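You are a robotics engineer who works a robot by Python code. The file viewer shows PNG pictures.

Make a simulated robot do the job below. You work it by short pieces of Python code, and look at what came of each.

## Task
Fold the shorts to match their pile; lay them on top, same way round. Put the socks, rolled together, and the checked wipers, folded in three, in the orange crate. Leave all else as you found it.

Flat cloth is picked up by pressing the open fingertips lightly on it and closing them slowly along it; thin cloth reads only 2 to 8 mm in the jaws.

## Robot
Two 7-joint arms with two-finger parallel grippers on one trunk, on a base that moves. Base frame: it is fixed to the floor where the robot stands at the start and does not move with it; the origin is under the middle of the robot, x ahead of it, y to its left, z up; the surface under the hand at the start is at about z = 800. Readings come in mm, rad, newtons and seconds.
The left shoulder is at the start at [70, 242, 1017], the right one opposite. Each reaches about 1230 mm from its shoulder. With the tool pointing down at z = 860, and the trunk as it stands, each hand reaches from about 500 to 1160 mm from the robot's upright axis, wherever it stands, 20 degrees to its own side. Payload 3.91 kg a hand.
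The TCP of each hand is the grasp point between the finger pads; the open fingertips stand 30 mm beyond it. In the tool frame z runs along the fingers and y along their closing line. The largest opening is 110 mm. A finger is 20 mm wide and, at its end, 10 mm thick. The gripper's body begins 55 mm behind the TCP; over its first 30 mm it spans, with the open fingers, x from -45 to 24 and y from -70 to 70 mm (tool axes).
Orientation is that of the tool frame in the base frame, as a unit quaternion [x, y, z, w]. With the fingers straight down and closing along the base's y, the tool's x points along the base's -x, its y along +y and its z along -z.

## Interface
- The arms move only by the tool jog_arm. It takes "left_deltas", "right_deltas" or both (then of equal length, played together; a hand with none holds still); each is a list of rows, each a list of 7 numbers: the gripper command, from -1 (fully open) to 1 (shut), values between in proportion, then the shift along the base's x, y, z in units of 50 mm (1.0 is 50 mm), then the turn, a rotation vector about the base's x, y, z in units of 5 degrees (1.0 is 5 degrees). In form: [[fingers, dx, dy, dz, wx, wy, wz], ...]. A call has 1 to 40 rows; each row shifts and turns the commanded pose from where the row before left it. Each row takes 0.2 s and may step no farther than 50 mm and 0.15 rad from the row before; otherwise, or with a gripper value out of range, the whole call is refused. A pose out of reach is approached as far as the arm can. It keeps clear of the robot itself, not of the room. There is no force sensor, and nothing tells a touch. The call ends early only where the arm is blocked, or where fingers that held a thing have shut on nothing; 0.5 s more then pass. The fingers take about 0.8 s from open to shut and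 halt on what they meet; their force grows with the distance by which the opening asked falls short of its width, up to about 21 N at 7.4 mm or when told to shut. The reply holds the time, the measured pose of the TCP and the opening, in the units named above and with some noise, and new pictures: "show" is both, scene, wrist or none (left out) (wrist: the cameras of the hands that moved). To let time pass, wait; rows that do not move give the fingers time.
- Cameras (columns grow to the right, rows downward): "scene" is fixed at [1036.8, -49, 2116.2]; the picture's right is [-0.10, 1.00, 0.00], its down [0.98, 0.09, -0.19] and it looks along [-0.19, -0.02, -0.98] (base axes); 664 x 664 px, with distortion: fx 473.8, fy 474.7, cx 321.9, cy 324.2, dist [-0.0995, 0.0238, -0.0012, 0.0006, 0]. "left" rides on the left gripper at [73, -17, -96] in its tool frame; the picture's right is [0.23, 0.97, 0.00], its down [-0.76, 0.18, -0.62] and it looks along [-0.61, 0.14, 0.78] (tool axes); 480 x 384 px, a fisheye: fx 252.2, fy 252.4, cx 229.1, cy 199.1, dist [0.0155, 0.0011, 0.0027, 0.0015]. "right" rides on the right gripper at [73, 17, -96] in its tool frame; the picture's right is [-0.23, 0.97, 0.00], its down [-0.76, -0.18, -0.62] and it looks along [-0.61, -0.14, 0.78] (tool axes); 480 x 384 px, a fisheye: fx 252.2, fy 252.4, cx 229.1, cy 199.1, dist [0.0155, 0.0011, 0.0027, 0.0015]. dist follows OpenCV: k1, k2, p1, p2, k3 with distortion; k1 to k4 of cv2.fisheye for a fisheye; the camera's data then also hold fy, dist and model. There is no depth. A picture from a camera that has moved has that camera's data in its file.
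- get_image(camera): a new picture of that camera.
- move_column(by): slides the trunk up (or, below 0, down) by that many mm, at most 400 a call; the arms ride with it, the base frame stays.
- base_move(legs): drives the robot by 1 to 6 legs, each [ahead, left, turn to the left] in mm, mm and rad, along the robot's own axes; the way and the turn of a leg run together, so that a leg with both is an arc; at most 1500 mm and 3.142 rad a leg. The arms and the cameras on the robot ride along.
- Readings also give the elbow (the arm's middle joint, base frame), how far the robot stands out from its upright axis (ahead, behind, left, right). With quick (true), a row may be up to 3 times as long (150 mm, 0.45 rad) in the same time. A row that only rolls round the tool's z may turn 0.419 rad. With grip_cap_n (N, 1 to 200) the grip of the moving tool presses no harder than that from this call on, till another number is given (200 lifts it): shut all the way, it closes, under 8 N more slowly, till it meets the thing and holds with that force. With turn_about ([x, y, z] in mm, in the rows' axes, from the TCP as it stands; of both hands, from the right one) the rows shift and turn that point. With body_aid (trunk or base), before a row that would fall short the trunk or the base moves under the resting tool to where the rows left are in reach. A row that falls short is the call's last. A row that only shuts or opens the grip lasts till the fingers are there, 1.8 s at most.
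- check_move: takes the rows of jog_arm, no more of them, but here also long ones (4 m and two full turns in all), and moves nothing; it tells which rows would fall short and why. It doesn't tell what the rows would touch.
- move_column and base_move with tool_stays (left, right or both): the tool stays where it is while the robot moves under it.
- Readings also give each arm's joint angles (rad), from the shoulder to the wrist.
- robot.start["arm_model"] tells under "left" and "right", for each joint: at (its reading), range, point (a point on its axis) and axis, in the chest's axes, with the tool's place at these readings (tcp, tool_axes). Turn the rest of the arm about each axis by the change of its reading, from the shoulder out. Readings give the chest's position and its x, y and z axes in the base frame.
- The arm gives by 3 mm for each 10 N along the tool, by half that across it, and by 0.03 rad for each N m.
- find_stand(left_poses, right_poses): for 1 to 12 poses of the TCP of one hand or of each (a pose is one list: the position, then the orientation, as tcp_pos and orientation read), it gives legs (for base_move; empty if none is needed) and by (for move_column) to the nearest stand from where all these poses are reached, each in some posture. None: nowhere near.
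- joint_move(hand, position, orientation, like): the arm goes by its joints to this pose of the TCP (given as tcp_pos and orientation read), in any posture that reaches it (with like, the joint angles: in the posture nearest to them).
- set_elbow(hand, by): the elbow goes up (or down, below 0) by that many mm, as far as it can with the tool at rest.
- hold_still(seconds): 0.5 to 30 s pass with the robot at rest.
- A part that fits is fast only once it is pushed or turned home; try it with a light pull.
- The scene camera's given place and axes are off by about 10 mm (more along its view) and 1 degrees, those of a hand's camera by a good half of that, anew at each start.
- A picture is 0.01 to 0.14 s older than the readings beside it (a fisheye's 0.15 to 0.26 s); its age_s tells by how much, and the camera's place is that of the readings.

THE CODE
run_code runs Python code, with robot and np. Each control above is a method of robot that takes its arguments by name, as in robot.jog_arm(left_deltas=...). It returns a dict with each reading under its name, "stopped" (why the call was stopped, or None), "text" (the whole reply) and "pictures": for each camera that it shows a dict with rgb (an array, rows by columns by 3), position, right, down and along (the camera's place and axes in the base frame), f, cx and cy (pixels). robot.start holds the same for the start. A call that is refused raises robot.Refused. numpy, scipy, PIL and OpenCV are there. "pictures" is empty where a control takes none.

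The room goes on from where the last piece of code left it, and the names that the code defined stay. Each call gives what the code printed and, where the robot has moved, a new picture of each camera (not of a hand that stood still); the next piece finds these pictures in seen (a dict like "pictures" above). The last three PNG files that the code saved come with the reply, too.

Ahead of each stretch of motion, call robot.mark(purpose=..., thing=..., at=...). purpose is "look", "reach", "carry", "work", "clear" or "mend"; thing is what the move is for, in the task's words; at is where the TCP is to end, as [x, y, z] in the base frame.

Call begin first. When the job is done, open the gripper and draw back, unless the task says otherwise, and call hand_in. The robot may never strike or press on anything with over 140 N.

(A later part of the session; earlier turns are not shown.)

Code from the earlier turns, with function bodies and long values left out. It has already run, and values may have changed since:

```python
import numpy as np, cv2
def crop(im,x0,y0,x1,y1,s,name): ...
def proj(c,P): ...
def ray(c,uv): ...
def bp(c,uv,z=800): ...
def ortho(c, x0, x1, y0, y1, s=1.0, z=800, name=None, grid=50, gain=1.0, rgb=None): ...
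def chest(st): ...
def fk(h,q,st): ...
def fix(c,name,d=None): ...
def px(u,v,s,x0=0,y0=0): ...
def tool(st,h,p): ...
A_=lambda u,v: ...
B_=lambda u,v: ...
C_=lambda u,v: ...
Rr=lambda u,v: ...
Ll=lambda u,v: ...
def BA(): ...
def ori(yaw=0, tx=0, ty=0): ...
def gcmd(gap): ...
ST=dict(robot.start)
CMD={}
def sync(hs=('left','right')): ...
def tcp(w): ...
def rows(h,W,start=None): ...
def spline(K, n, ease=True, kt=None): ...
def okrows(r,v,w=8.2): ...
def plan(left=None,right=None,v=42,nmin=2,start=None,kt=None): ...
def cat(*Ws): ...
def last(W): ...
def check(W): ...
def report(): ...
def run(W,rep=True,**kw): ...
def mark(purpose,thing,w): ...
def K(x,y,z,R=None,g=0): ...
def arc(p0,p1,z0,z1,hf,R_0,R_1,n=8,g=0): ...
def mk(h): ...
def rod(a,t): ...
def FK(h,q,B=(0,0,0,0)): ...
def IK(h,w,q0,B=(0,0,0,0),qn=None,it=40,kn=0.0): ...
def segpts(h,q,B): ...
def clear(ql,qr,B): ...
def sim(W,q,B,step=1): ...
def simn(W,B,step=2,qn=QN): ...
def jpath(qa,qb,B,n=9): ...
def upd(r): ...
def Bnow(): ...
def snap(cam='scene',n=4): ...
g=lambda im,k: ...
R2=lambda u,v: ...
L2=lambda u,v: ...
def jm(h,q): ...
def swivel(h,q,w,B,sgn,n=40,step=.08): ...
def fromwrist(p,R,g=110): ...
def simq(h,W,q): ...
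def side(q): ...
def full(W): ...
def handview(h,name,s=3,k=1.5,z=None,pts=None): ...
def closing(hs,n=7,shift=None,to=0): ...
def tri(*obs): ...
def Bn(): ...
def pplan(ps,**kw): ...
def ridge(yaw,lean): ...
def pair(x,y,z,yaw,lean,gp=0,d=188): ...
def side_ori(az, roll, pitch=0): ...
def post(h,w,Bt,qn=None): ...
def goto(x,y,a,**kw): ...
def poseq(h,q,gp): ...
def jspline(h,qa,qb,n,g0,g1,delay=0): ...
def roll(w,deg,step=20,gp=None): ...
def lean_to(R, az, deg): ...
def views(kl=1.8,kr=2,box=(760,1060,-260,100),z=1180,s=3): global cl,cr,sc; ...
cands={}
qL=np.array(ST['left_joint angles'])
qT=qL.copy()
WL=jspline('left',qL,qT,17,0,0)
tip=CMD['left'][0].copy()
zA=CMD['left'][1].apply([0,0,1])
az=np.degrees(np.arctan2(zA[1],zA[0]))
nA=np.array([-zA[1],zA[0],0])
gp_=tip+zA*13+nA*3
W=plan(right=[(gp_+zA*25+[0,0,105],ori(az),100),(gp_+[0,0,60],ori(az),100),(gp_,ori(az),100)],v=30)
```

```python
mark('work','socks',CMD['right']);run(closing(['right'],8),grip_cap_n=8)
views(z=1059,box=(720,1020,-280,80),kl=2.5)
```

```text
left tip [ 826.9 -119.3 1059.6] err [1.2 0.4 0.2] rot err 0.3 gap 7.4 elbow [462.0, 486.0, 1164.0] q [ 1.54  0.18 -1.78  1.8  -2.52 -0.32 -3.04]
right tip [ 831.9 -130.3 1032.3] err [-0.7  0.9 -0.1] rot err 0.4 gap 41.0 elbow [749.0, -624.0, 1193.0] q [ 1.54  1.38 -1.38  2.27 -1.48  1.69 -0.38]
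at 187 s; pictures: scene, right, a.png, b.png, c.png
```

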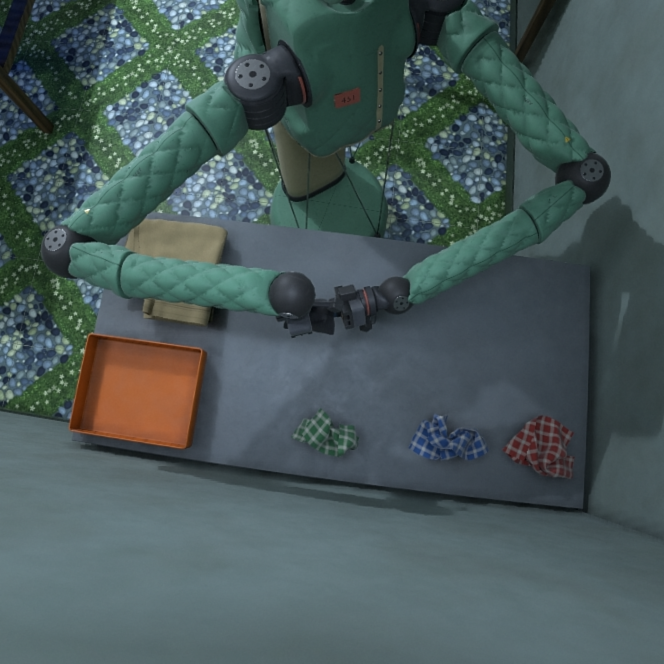

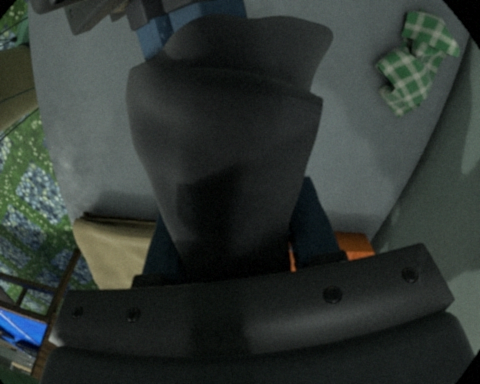

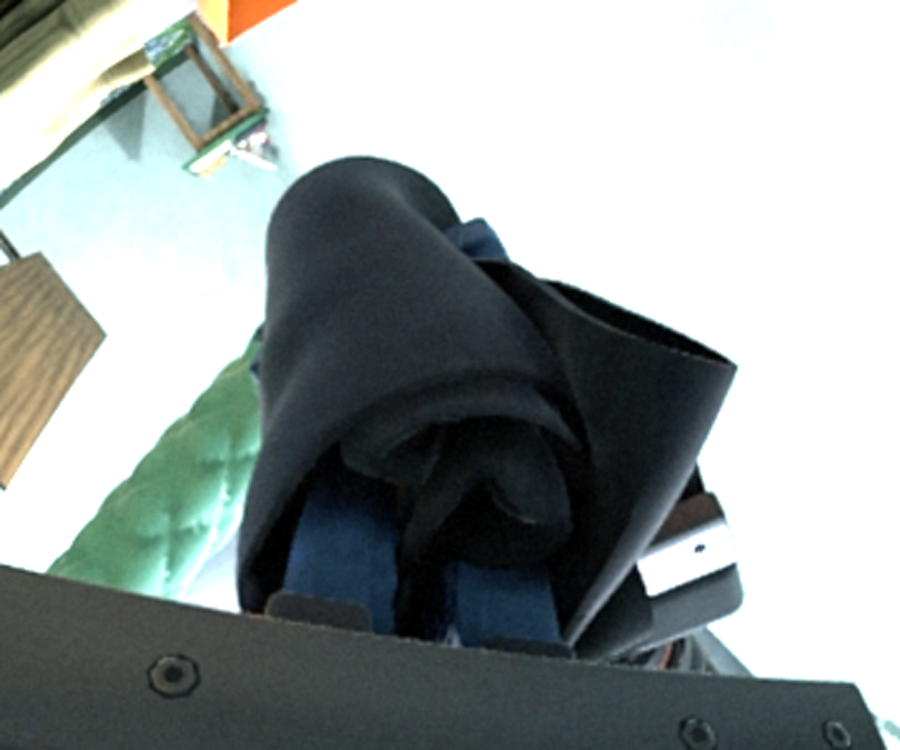

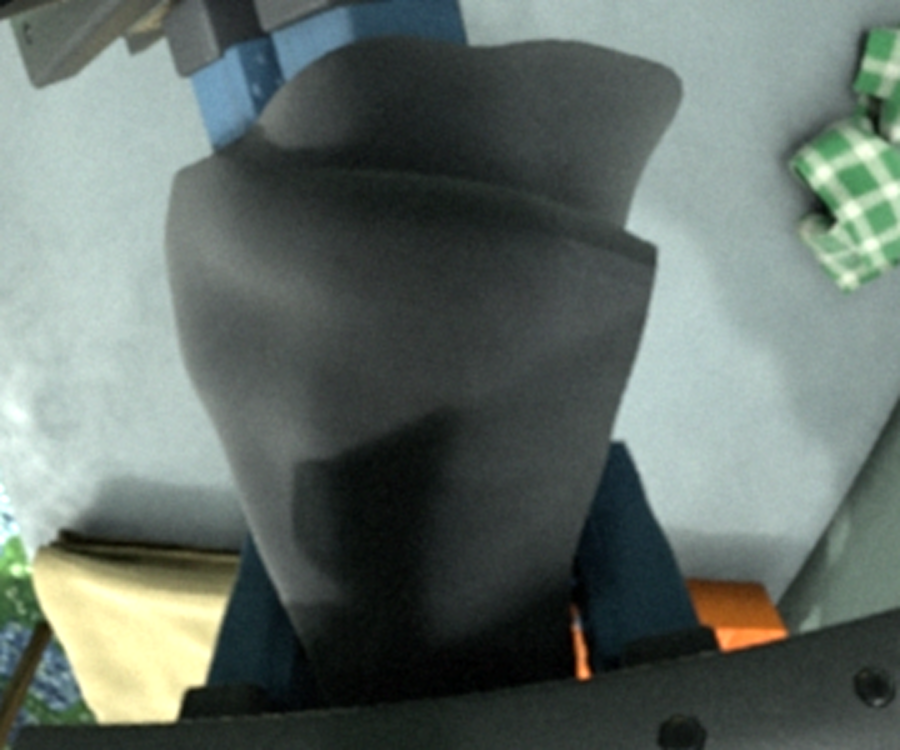

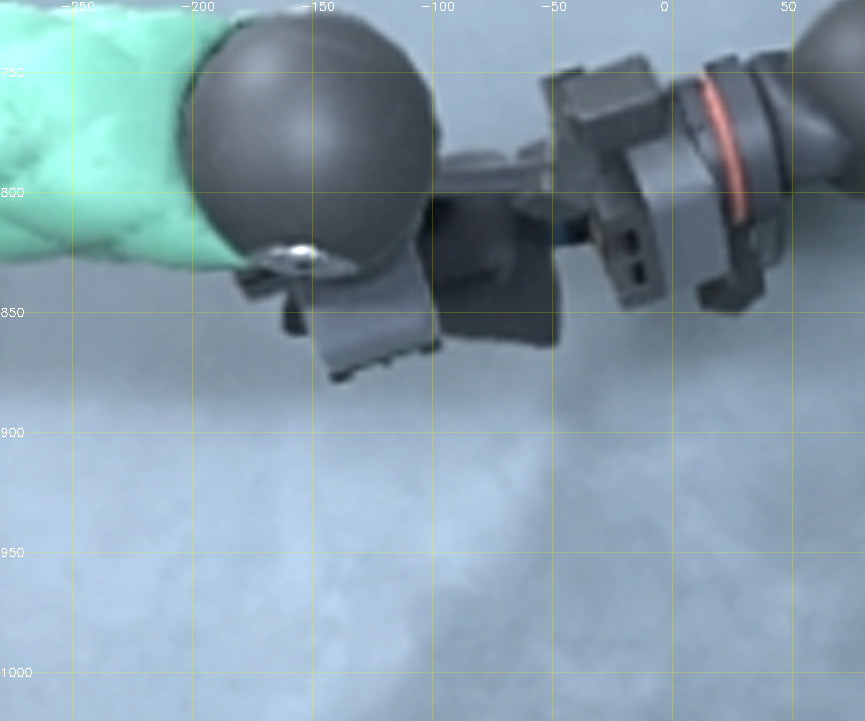

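```python
l=CMD['left'];rr=CMD['right']
W={'left':[(l[0],l[1],13)]*2,'right':[rr]*2}
for d in(3,7,12,18,25): W['left'].append((l[0],l[1],13));W['right'].append((rr[0]+zA*d,rr[1],0))
run({'left':W['left'][:2]},rep=False);run({'right':W['right'][2:]})
views(z=1059,box=(720,1020,-280,80),kl=2.5)
```

```text
STOPPED stopped in row 5 (right hand): the held thing left the tool; the commanded pose is now the measured one
left tip [ 825.9 -119.9 1059.1] err [ 0.1 -0.2 -0.3] rot err 0.1 gap 13.1 elbow [461.0, 486.0, 1164.0] q [ 1.54  0.19 -1.78  1.8  -2.52 -0.32 -3.04]
right tip [ 839.9 -154.5 1032.8] err [-0.2  0.5  0.2] rot err 0.3 gap 10.6 elbow [731.0, -643.0, 1193.0] q [ 1.53  1.43 -1.37  2.26 -1.48  1.69 -0.44]
at 190 s; pictures: scene, right, left, a.png, b.png, c.png
```

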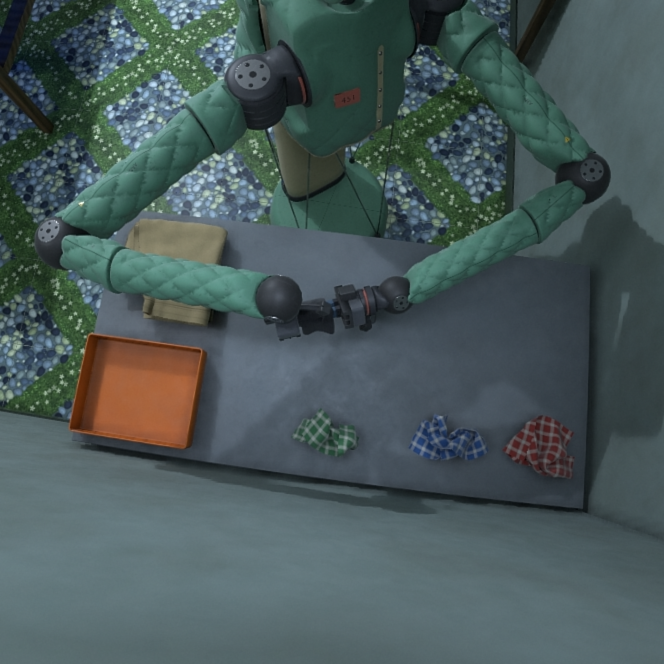

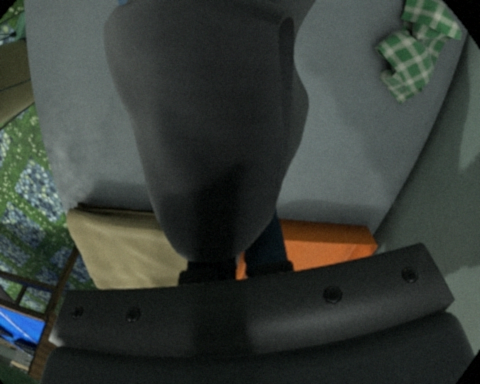

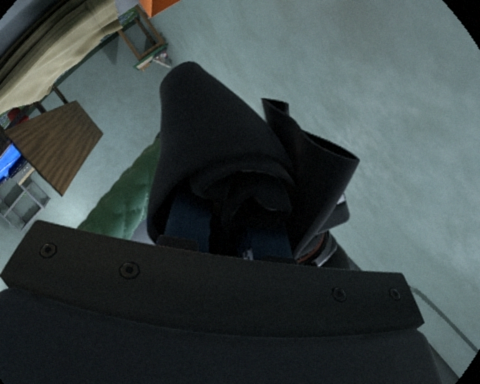

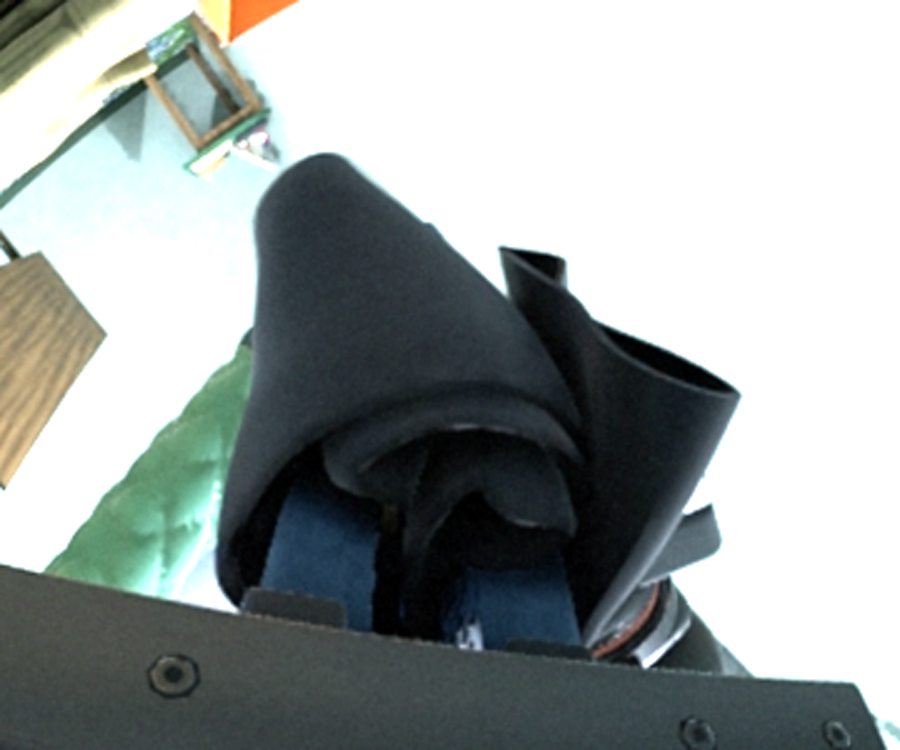

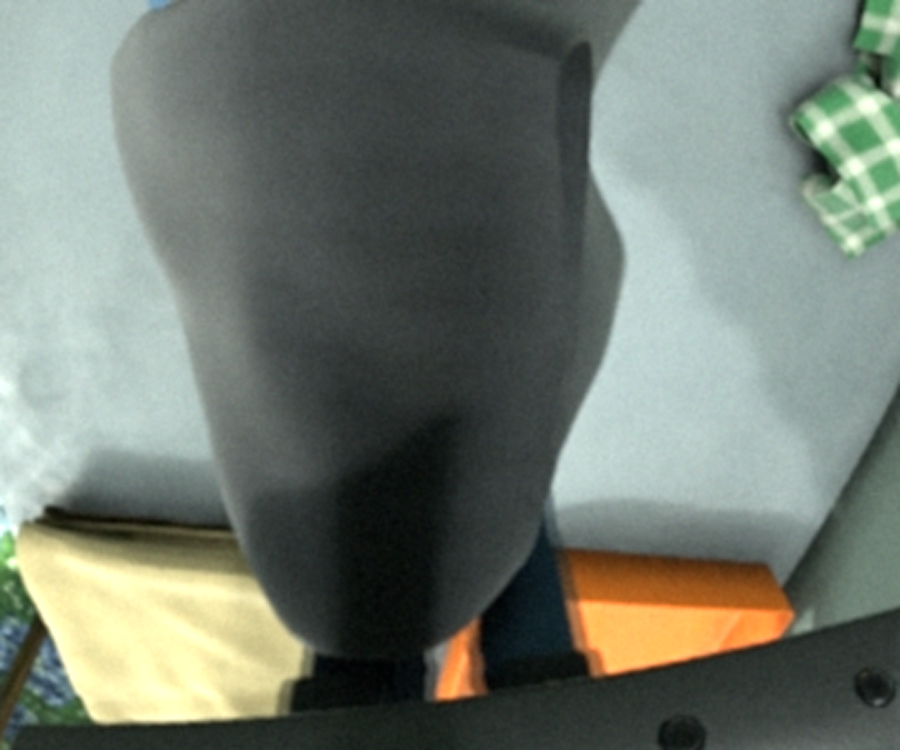

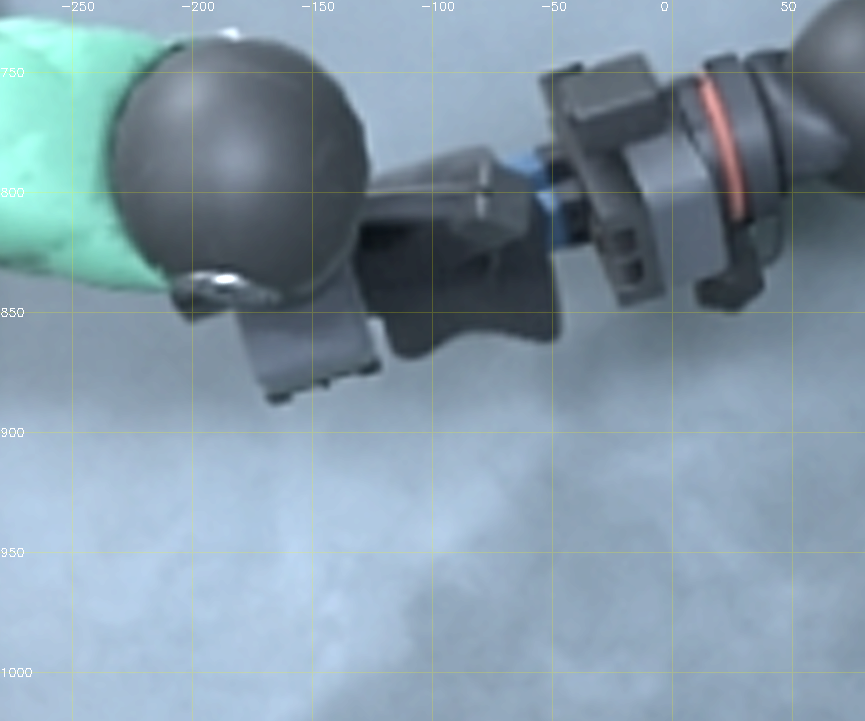

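```python
rr=CMD['right'];l=CMD['left'];tgt=tip+zA*19+nA*1;tgt[2]=tip[2]-32
W={'left':[(l[0],l[1],x) for x in(16,19,19,19,19,12,12)],'right':[(rr[0],rr[1],35),(rr[0],rr[1],60)]+spline([(rr[0],rr[1],62),(tgt,rr[1],66)],5)}
mark('mend','socks',W['right'][-1]);run(W,grip_cap_n=200)
run(closing(['right'],7))
views(z=1059,box=(720,1020,-280,80),kl=2.5)
```

```text
left tip [ 825.6 -120.  1059.3] err [-0.1 -0.3 -0.1] rot err 0.2 gap 12.2 elbow [462.0, 486.0, 1166.0] q [ 1.54  0.18 -1.78  1.81 -2.52 -0.32 -3.04]
right tip [ 832.6 -137.2 1026.8] err [ 0.1  0.3 -0.6] rot err 0.1 gap 65.0 elbow [743.0, -630.0, 1191.0] q [ 1.52  1.4  -1.37  2.27 -1.49  1.68 -0.4 ]
left tip [ 824.4 -119.5 1059.6] err [-1.4  0.2  0.2] rot err 0.4 gap 12.8 elbow [461.0, 486.0, 1167.0] q [ 1.54  0.19 -1.78  1.81 -2.53 -0.32 -3.04]
right tip [ 833.7 -138.1 1027.7] err [ 1.2 -0.6  0.3] rot err 0.4 gap 12.5 elbow [742.0, -631.0, 1191.0] q [ 1.52  1.4  -1.36  2.27 -1.49  1.68 -0.39]
at 201 s; pictures: scene, right, a.png, b.png, c.png
```

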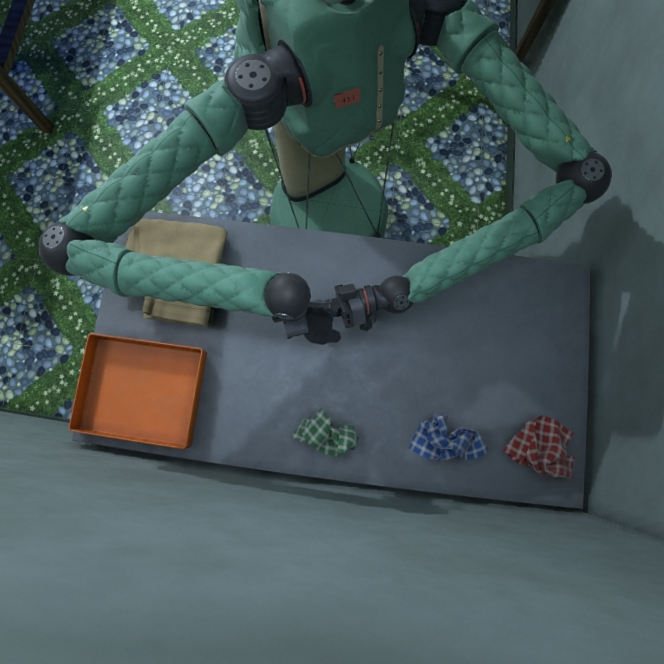

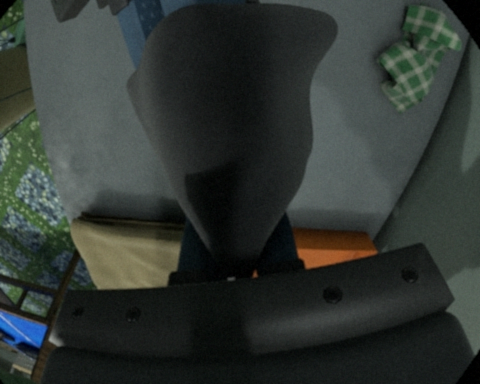

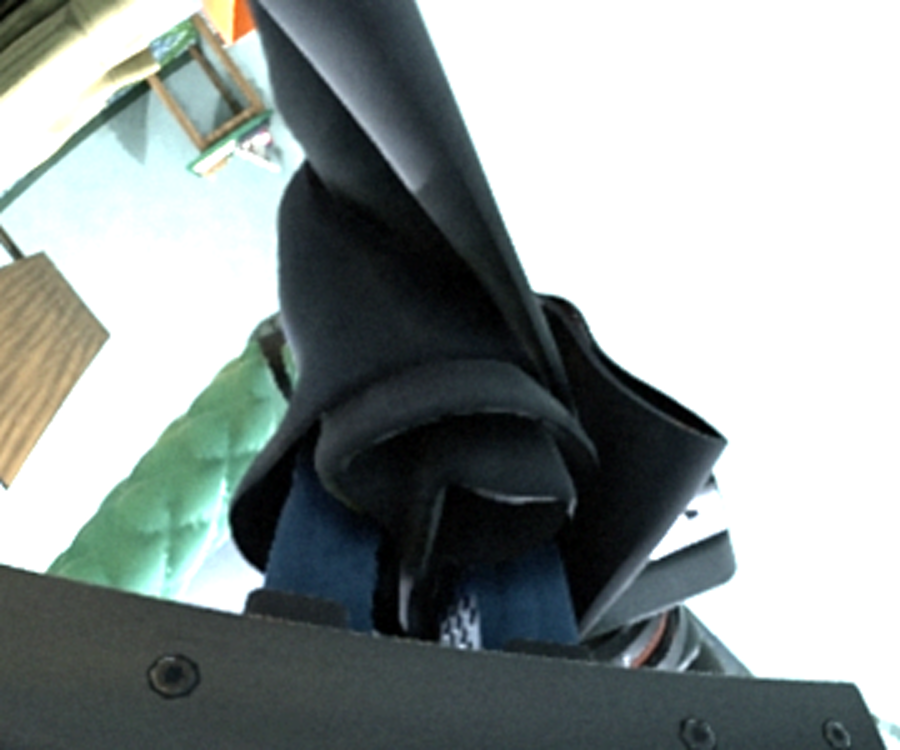

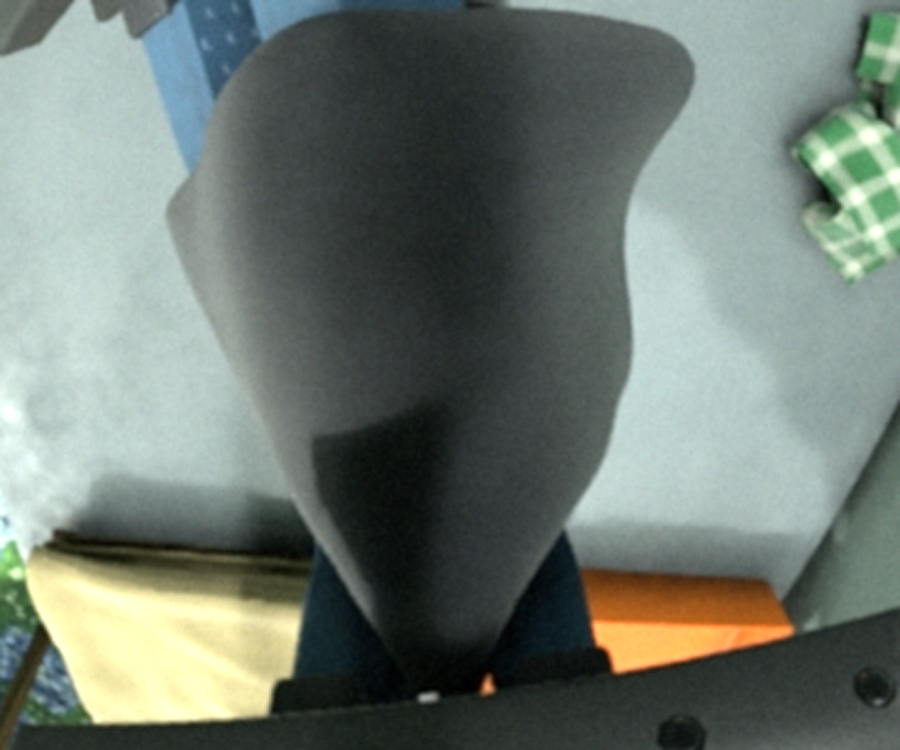

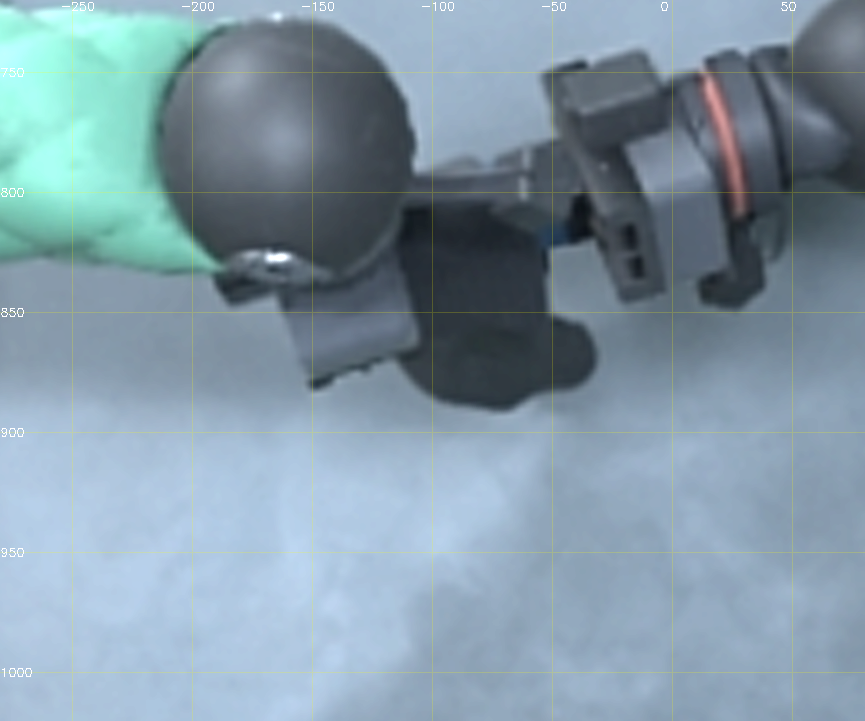

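```python
rr=CMD['right']
W=plan(right=[(rr[0]+zA*40,rr[1],0)],v=8);mark('work','socks',W['right'][-1]);run(W)
views(z=1059,box=(720,1020,-280,80),kl=2.5)
```

```text
left tip [ 826.  -119.9 1059.7] err [ 0.2 -0.2  0.3] rot err 0.5 gap 12.2 elbow [461.0, 486.0, 1165.0] q [ 1.54  0.19 -1.77  1.81 -2.53 -0.31 -3.04]
right tip [ 844.6 -175.8 1027.8] err [ 0.  -0.1  0. ] rot err 0.3 gap 10.6 elbow [714.0, -661.0, 1192.0] q [ 1.5   1.48 -1.35  2.26 -1.49  1.68 -0.48]
at 204 s; pictures: scene, right, a.png, b.png, c.png
```

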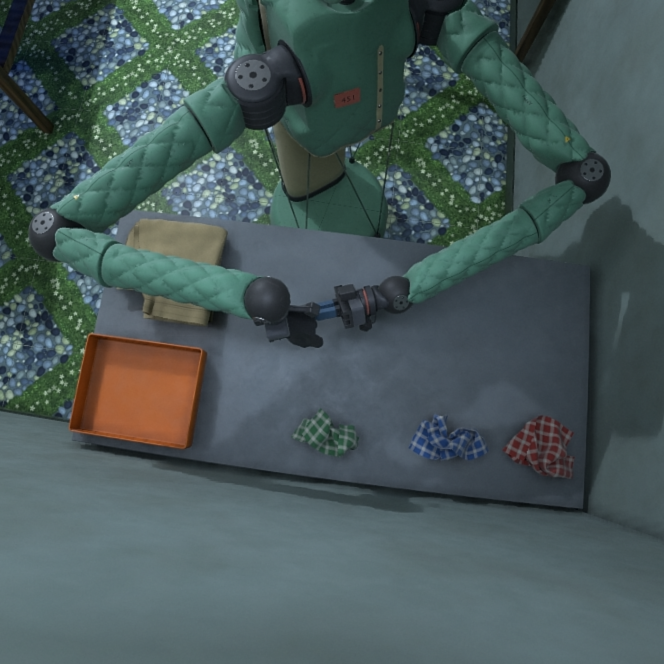

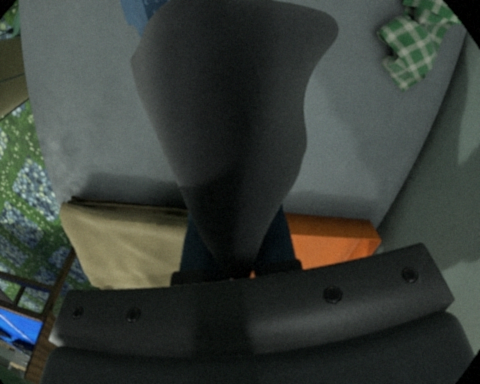

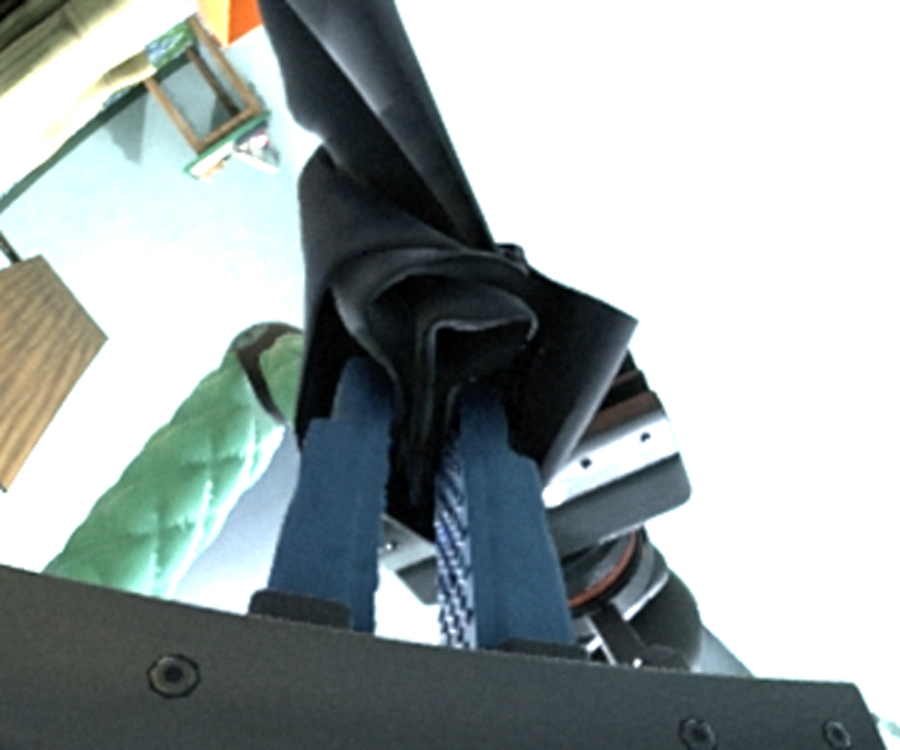

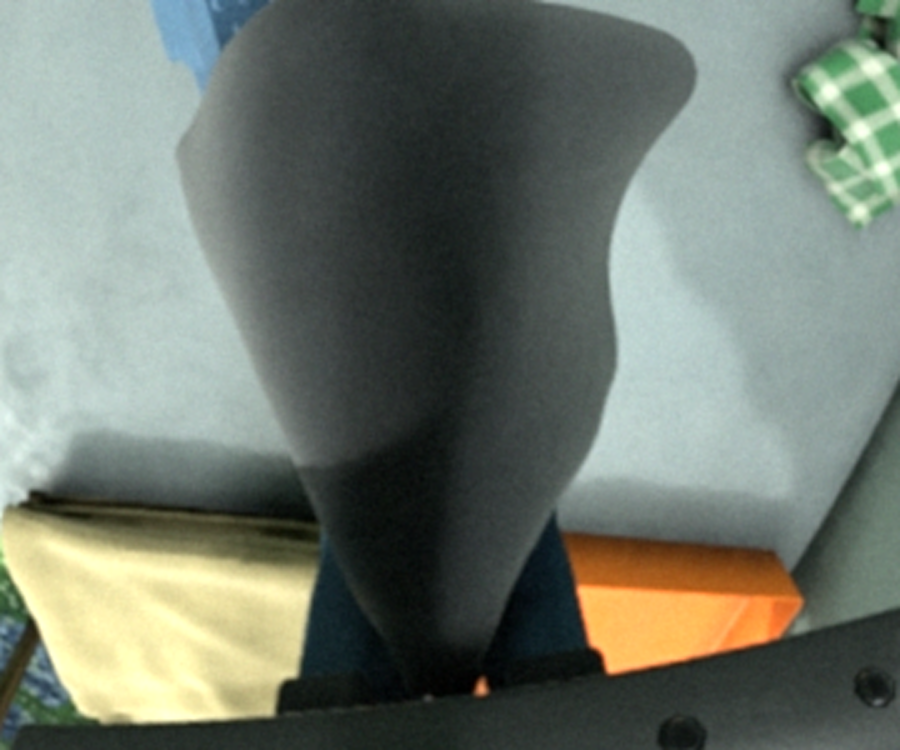

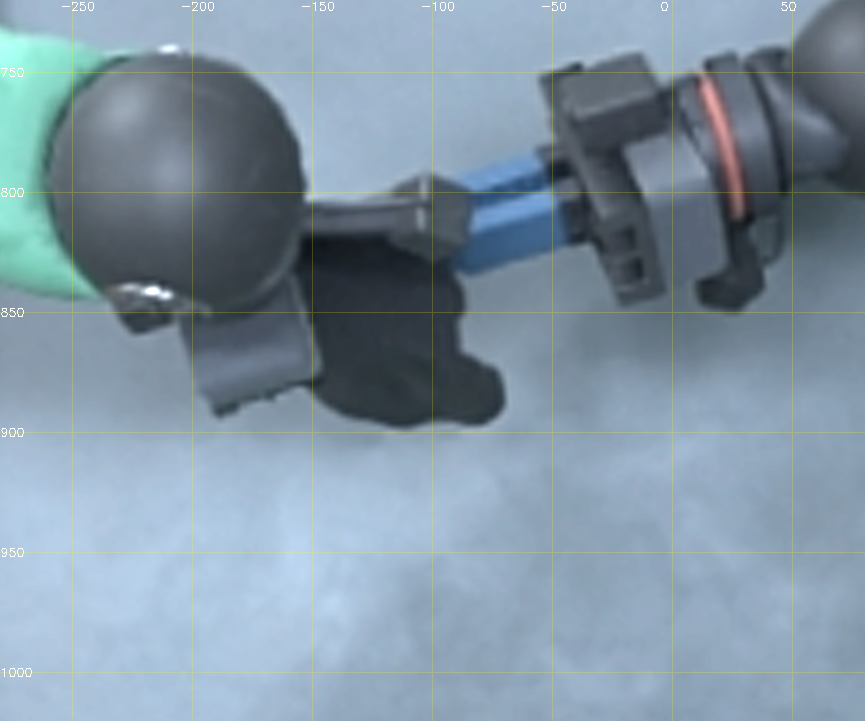

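```python
rr=CMD['right']
W=plan(right=[(rr[0]+zA*62,rr[1],0)],v=12);mark('work','socks',W['right'][-1]);run(W,rep=False)
l=CMD['left'];WL=roll(l,-250,20);WL=[(w[0],w[1],12+(110-12)*min(1,(i+1)/8)) for i,w in enumerate(WL)]
print(check({'left':WL}));mark('mend','socks',WL[-1]);run({'left':WL});print(CMD['left'][1].apply([0,1,0]),CMD['left'][1].apply([1,0,0]))
views(z=1059,box=(720,1020,-320,40),kl=2.0)
```

```text
every row is in reach
left tip [ 825.3 -120.  1059.1] err [-0.5 -0.3 -0.3] rot err 0.1 gap 110.1 elbow [495.0, 379.0, 1384.0] q [ 1.98 -0.02 -2.25  1.8  -1.69 -0.79  0.82]
right tip [ 863.1 -234.6 1028.4] err [-0.2  0.2  0. ] rot err 0.3 gap 10.6 elbow [670.0, -699.0, 1196.0] q [ 1.48  1.58 -1.34  2.24 -1.49  1.67 -0.61]
[-0.84 -0.26  0.47] [0.44 0.15 0.88]
at 209 s; pictures: scene, right, left, a.png, b.png, c.png
```

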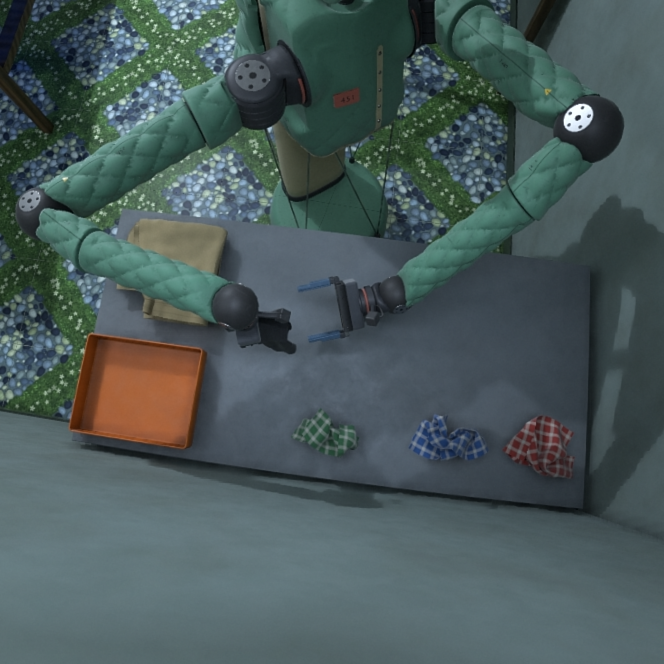

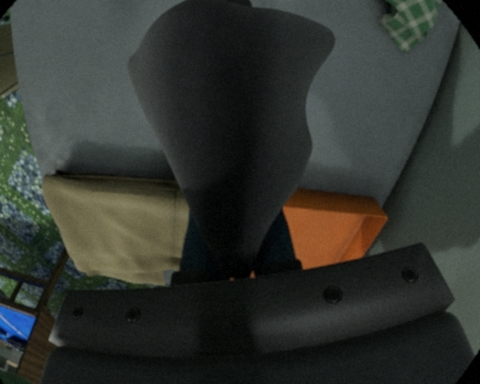

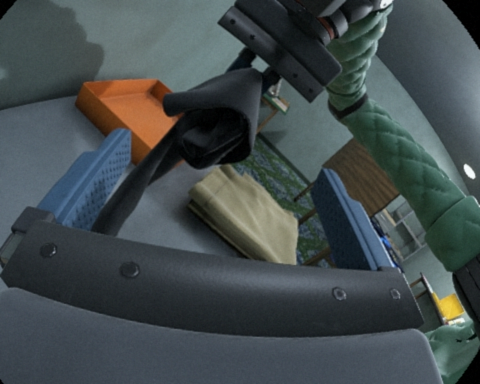

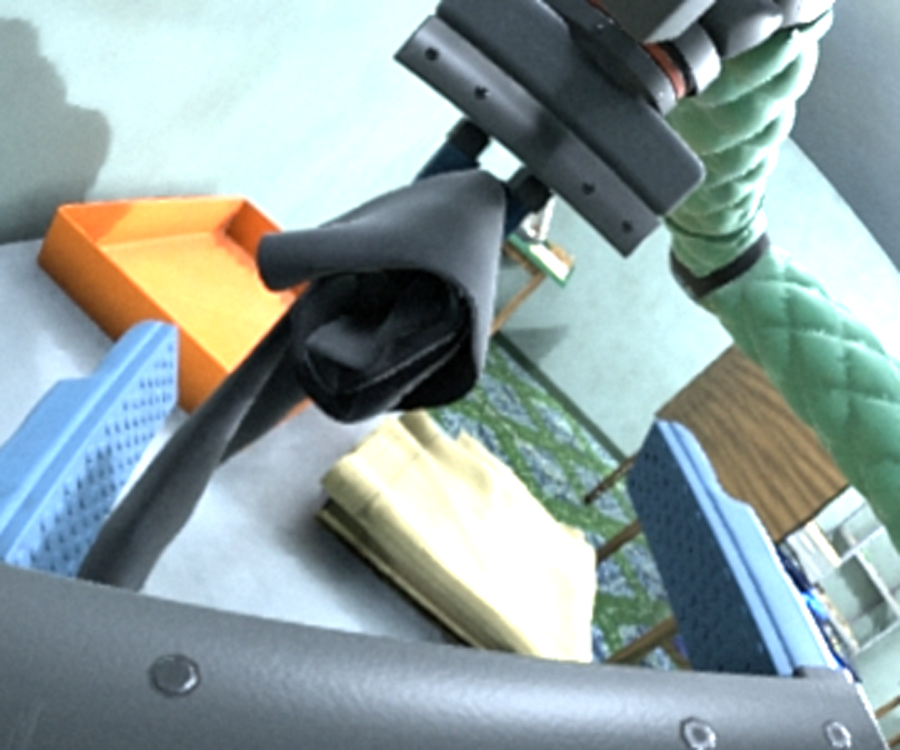

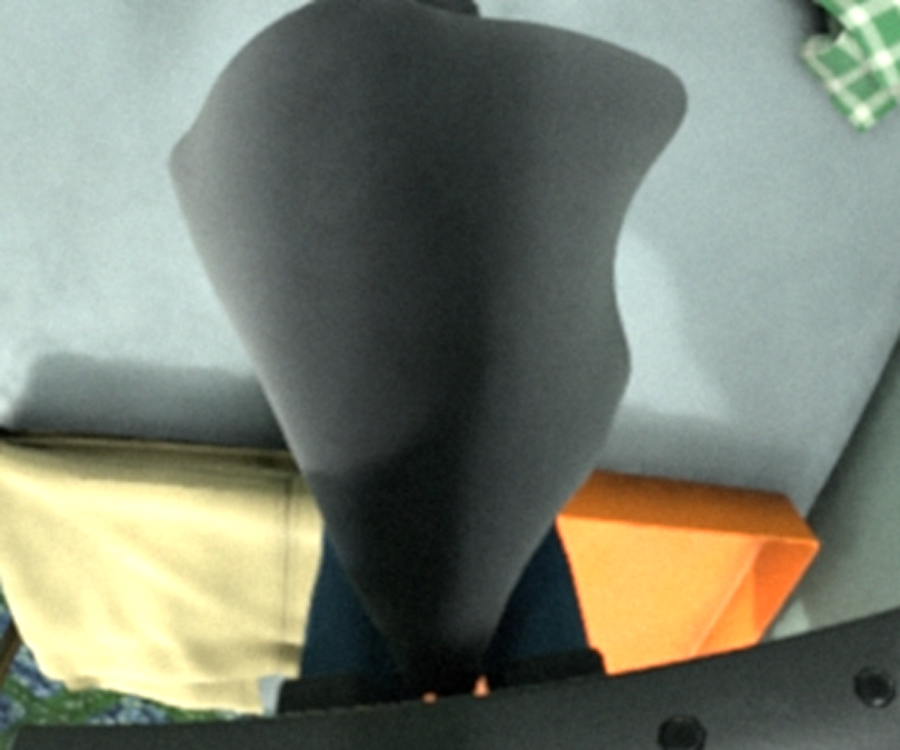

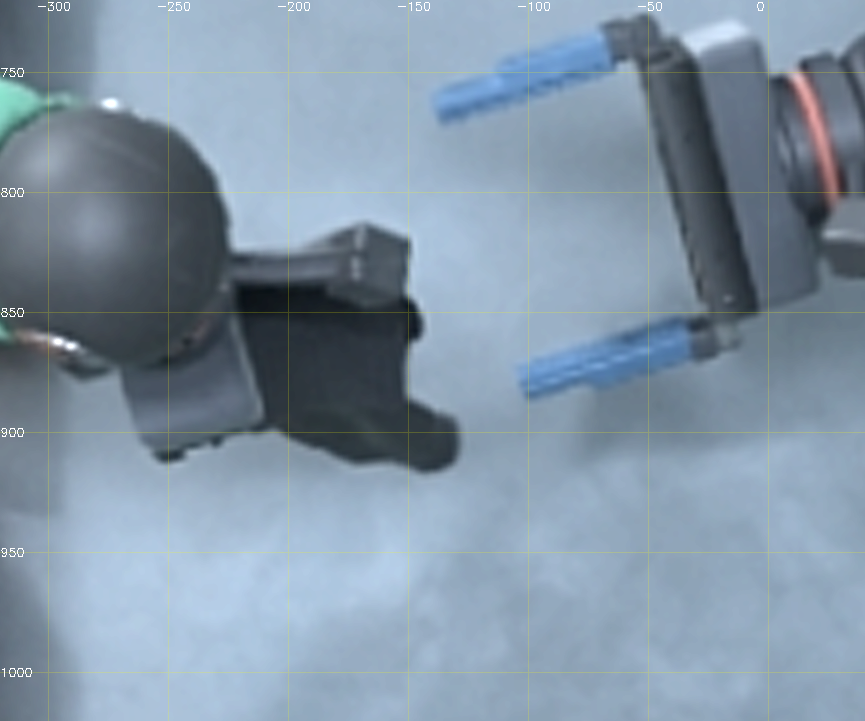

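```python
rr=CMD['right'];tg=tip+zA*45-nA*6;tg[2]=rr[0][2]
W=plan(right=[(tg,rr[1],0)],v=18);mark('mend','socks',W['right'][-1]);run(W,rep=False)
cl=snap('left');crop(g(cl['rgb'],2),60,0,420,300,2.5,'d.png')
W=closing(['left'],9);W['right']=spline([CMD['right'],(tg+nA*6,rr[1],0)],10);run(W)
views(z=1059,box=(720,1020,-320,40),kl=2.0);crop(g(cl['rgb'],2),60,0,420,300,2.5,'a.png')
```

```text
left tip [ 825.7 -120.1 1059.4] err [-0.1 -0.4 -0. ] rot err 0.2 gap 13.8 elbow [496.0, 379.0, 1384.0] q [ 1.98 -0.03 -2.25  1.81 -1.68 -0.79  0.81]
right tip [ 839.1 -163.2 1028.5] err [-0.3 -0.6  0.1] rot err 0.3 gap 10.6 elbow [724.0, -651.0, 1193.0] q [ 1.53  1.45 -1.38  2.27 -1.49  1.68 -0.45]
at 216 s; pictures: scene, right, left, b.png, c.png, a.png
```

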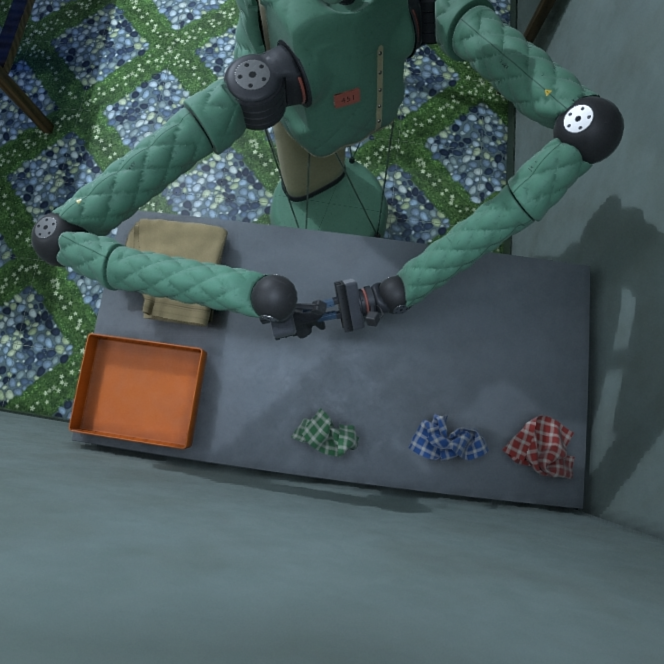

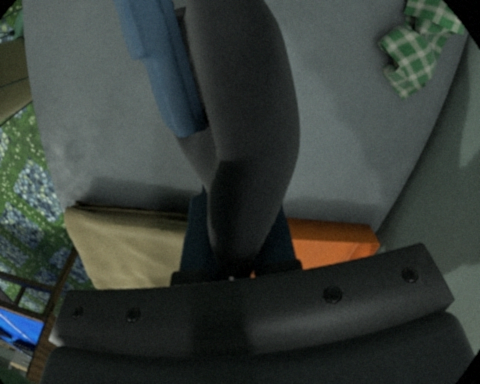

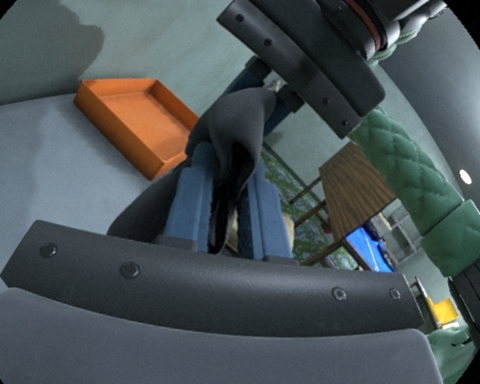

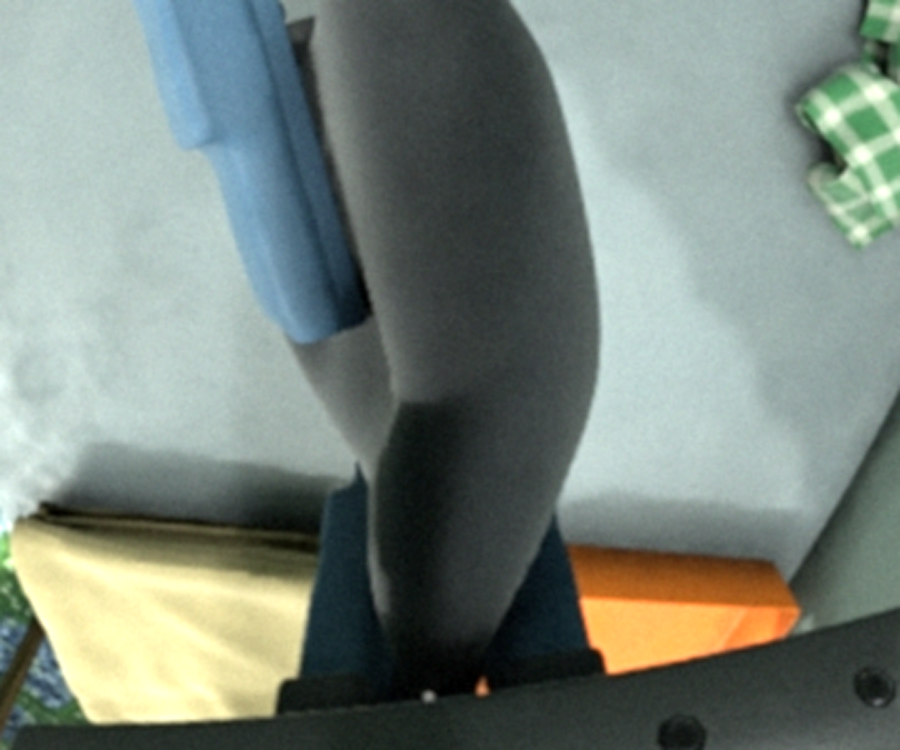

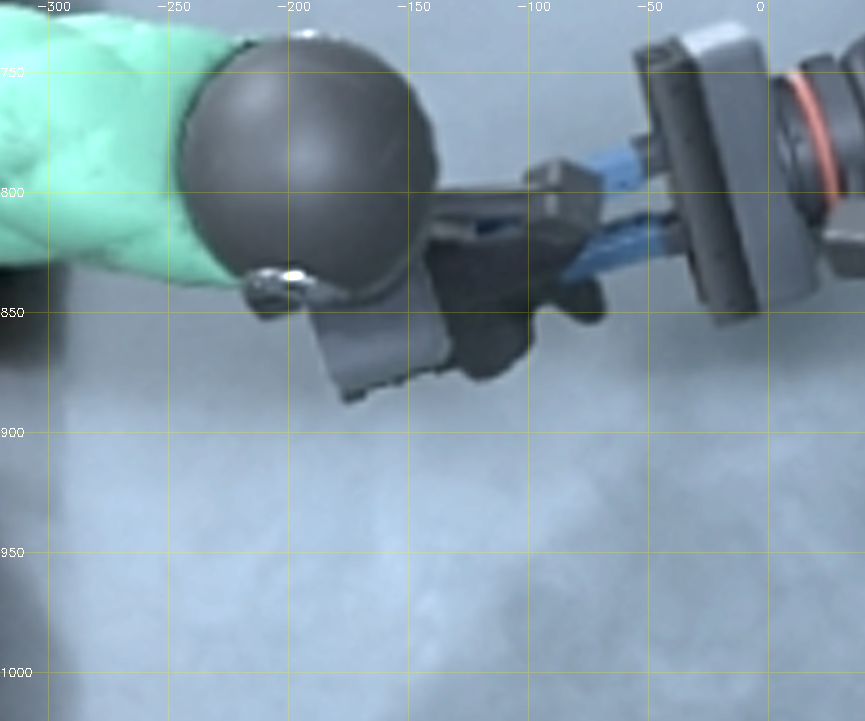

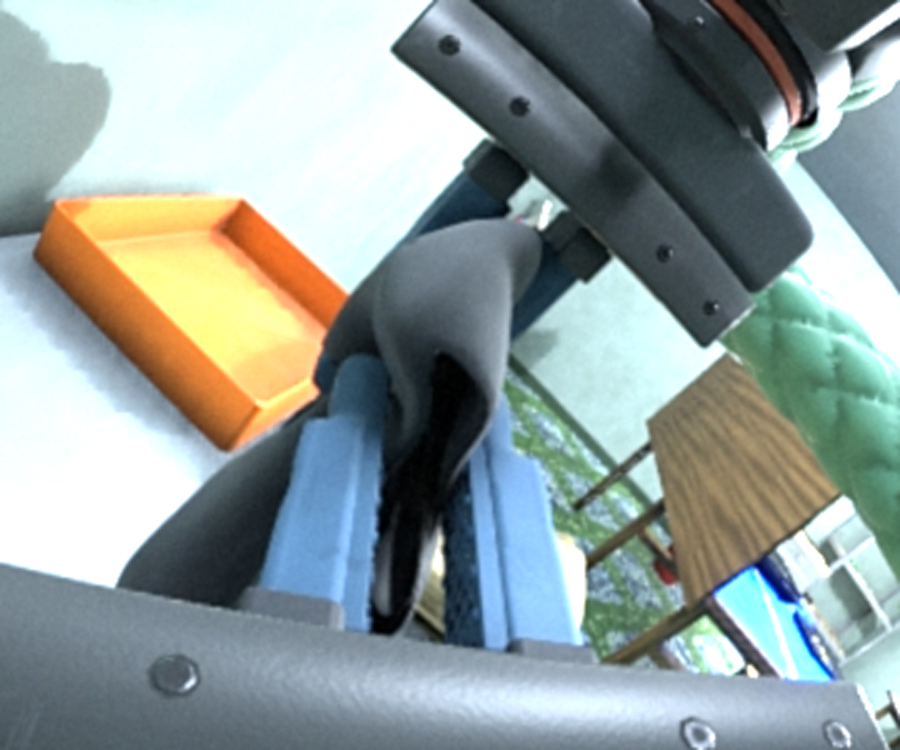

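```python
p0=CMD['right'][0].copy();R_=CMD['right'][1]
W=plan(right=[(p0+zA*2,R_,45),(p0+zA*40+[0,0,25],R_,70),(tip+zA*125+[0,0,45],lean_to(R_,az+180,25),100)],kt=[0,1,2,3.5],nmin=8)
mark('clear','socks',W['right'][-1]);run(W,rep=False)
WL=roll(CMD['left'],200,14);print(check({'left':WL}));mark('work','socks',WL[-1]);run({'left':WL})
views(z=1059,box=(720,1020,-320,40),kl=2.0)
```

```text
every row is in reach
left tip [ 826.2 -119.8 1059.5] err [ 0.5 -0.1  0.2] rot err 0.4 gap 12.5 elbow [472.0, 471.0, 1232.0] q [ 1.68  0.15 -1.92  1.81 -2.15 -0.42 -2.44]
right tip [ 863.6 -239.5 1105.7] err [ 0.  -0.7  0.2] rot err 0.3 gap 101.1 elbow [614.0, -738.0, 1199.0] q [ 1.56  1.71 -1.3   2.15 -1.12  1.47 -0.8 ]
at 223 s; pictures: scene, right, left, a.png, b.png, c.png
```

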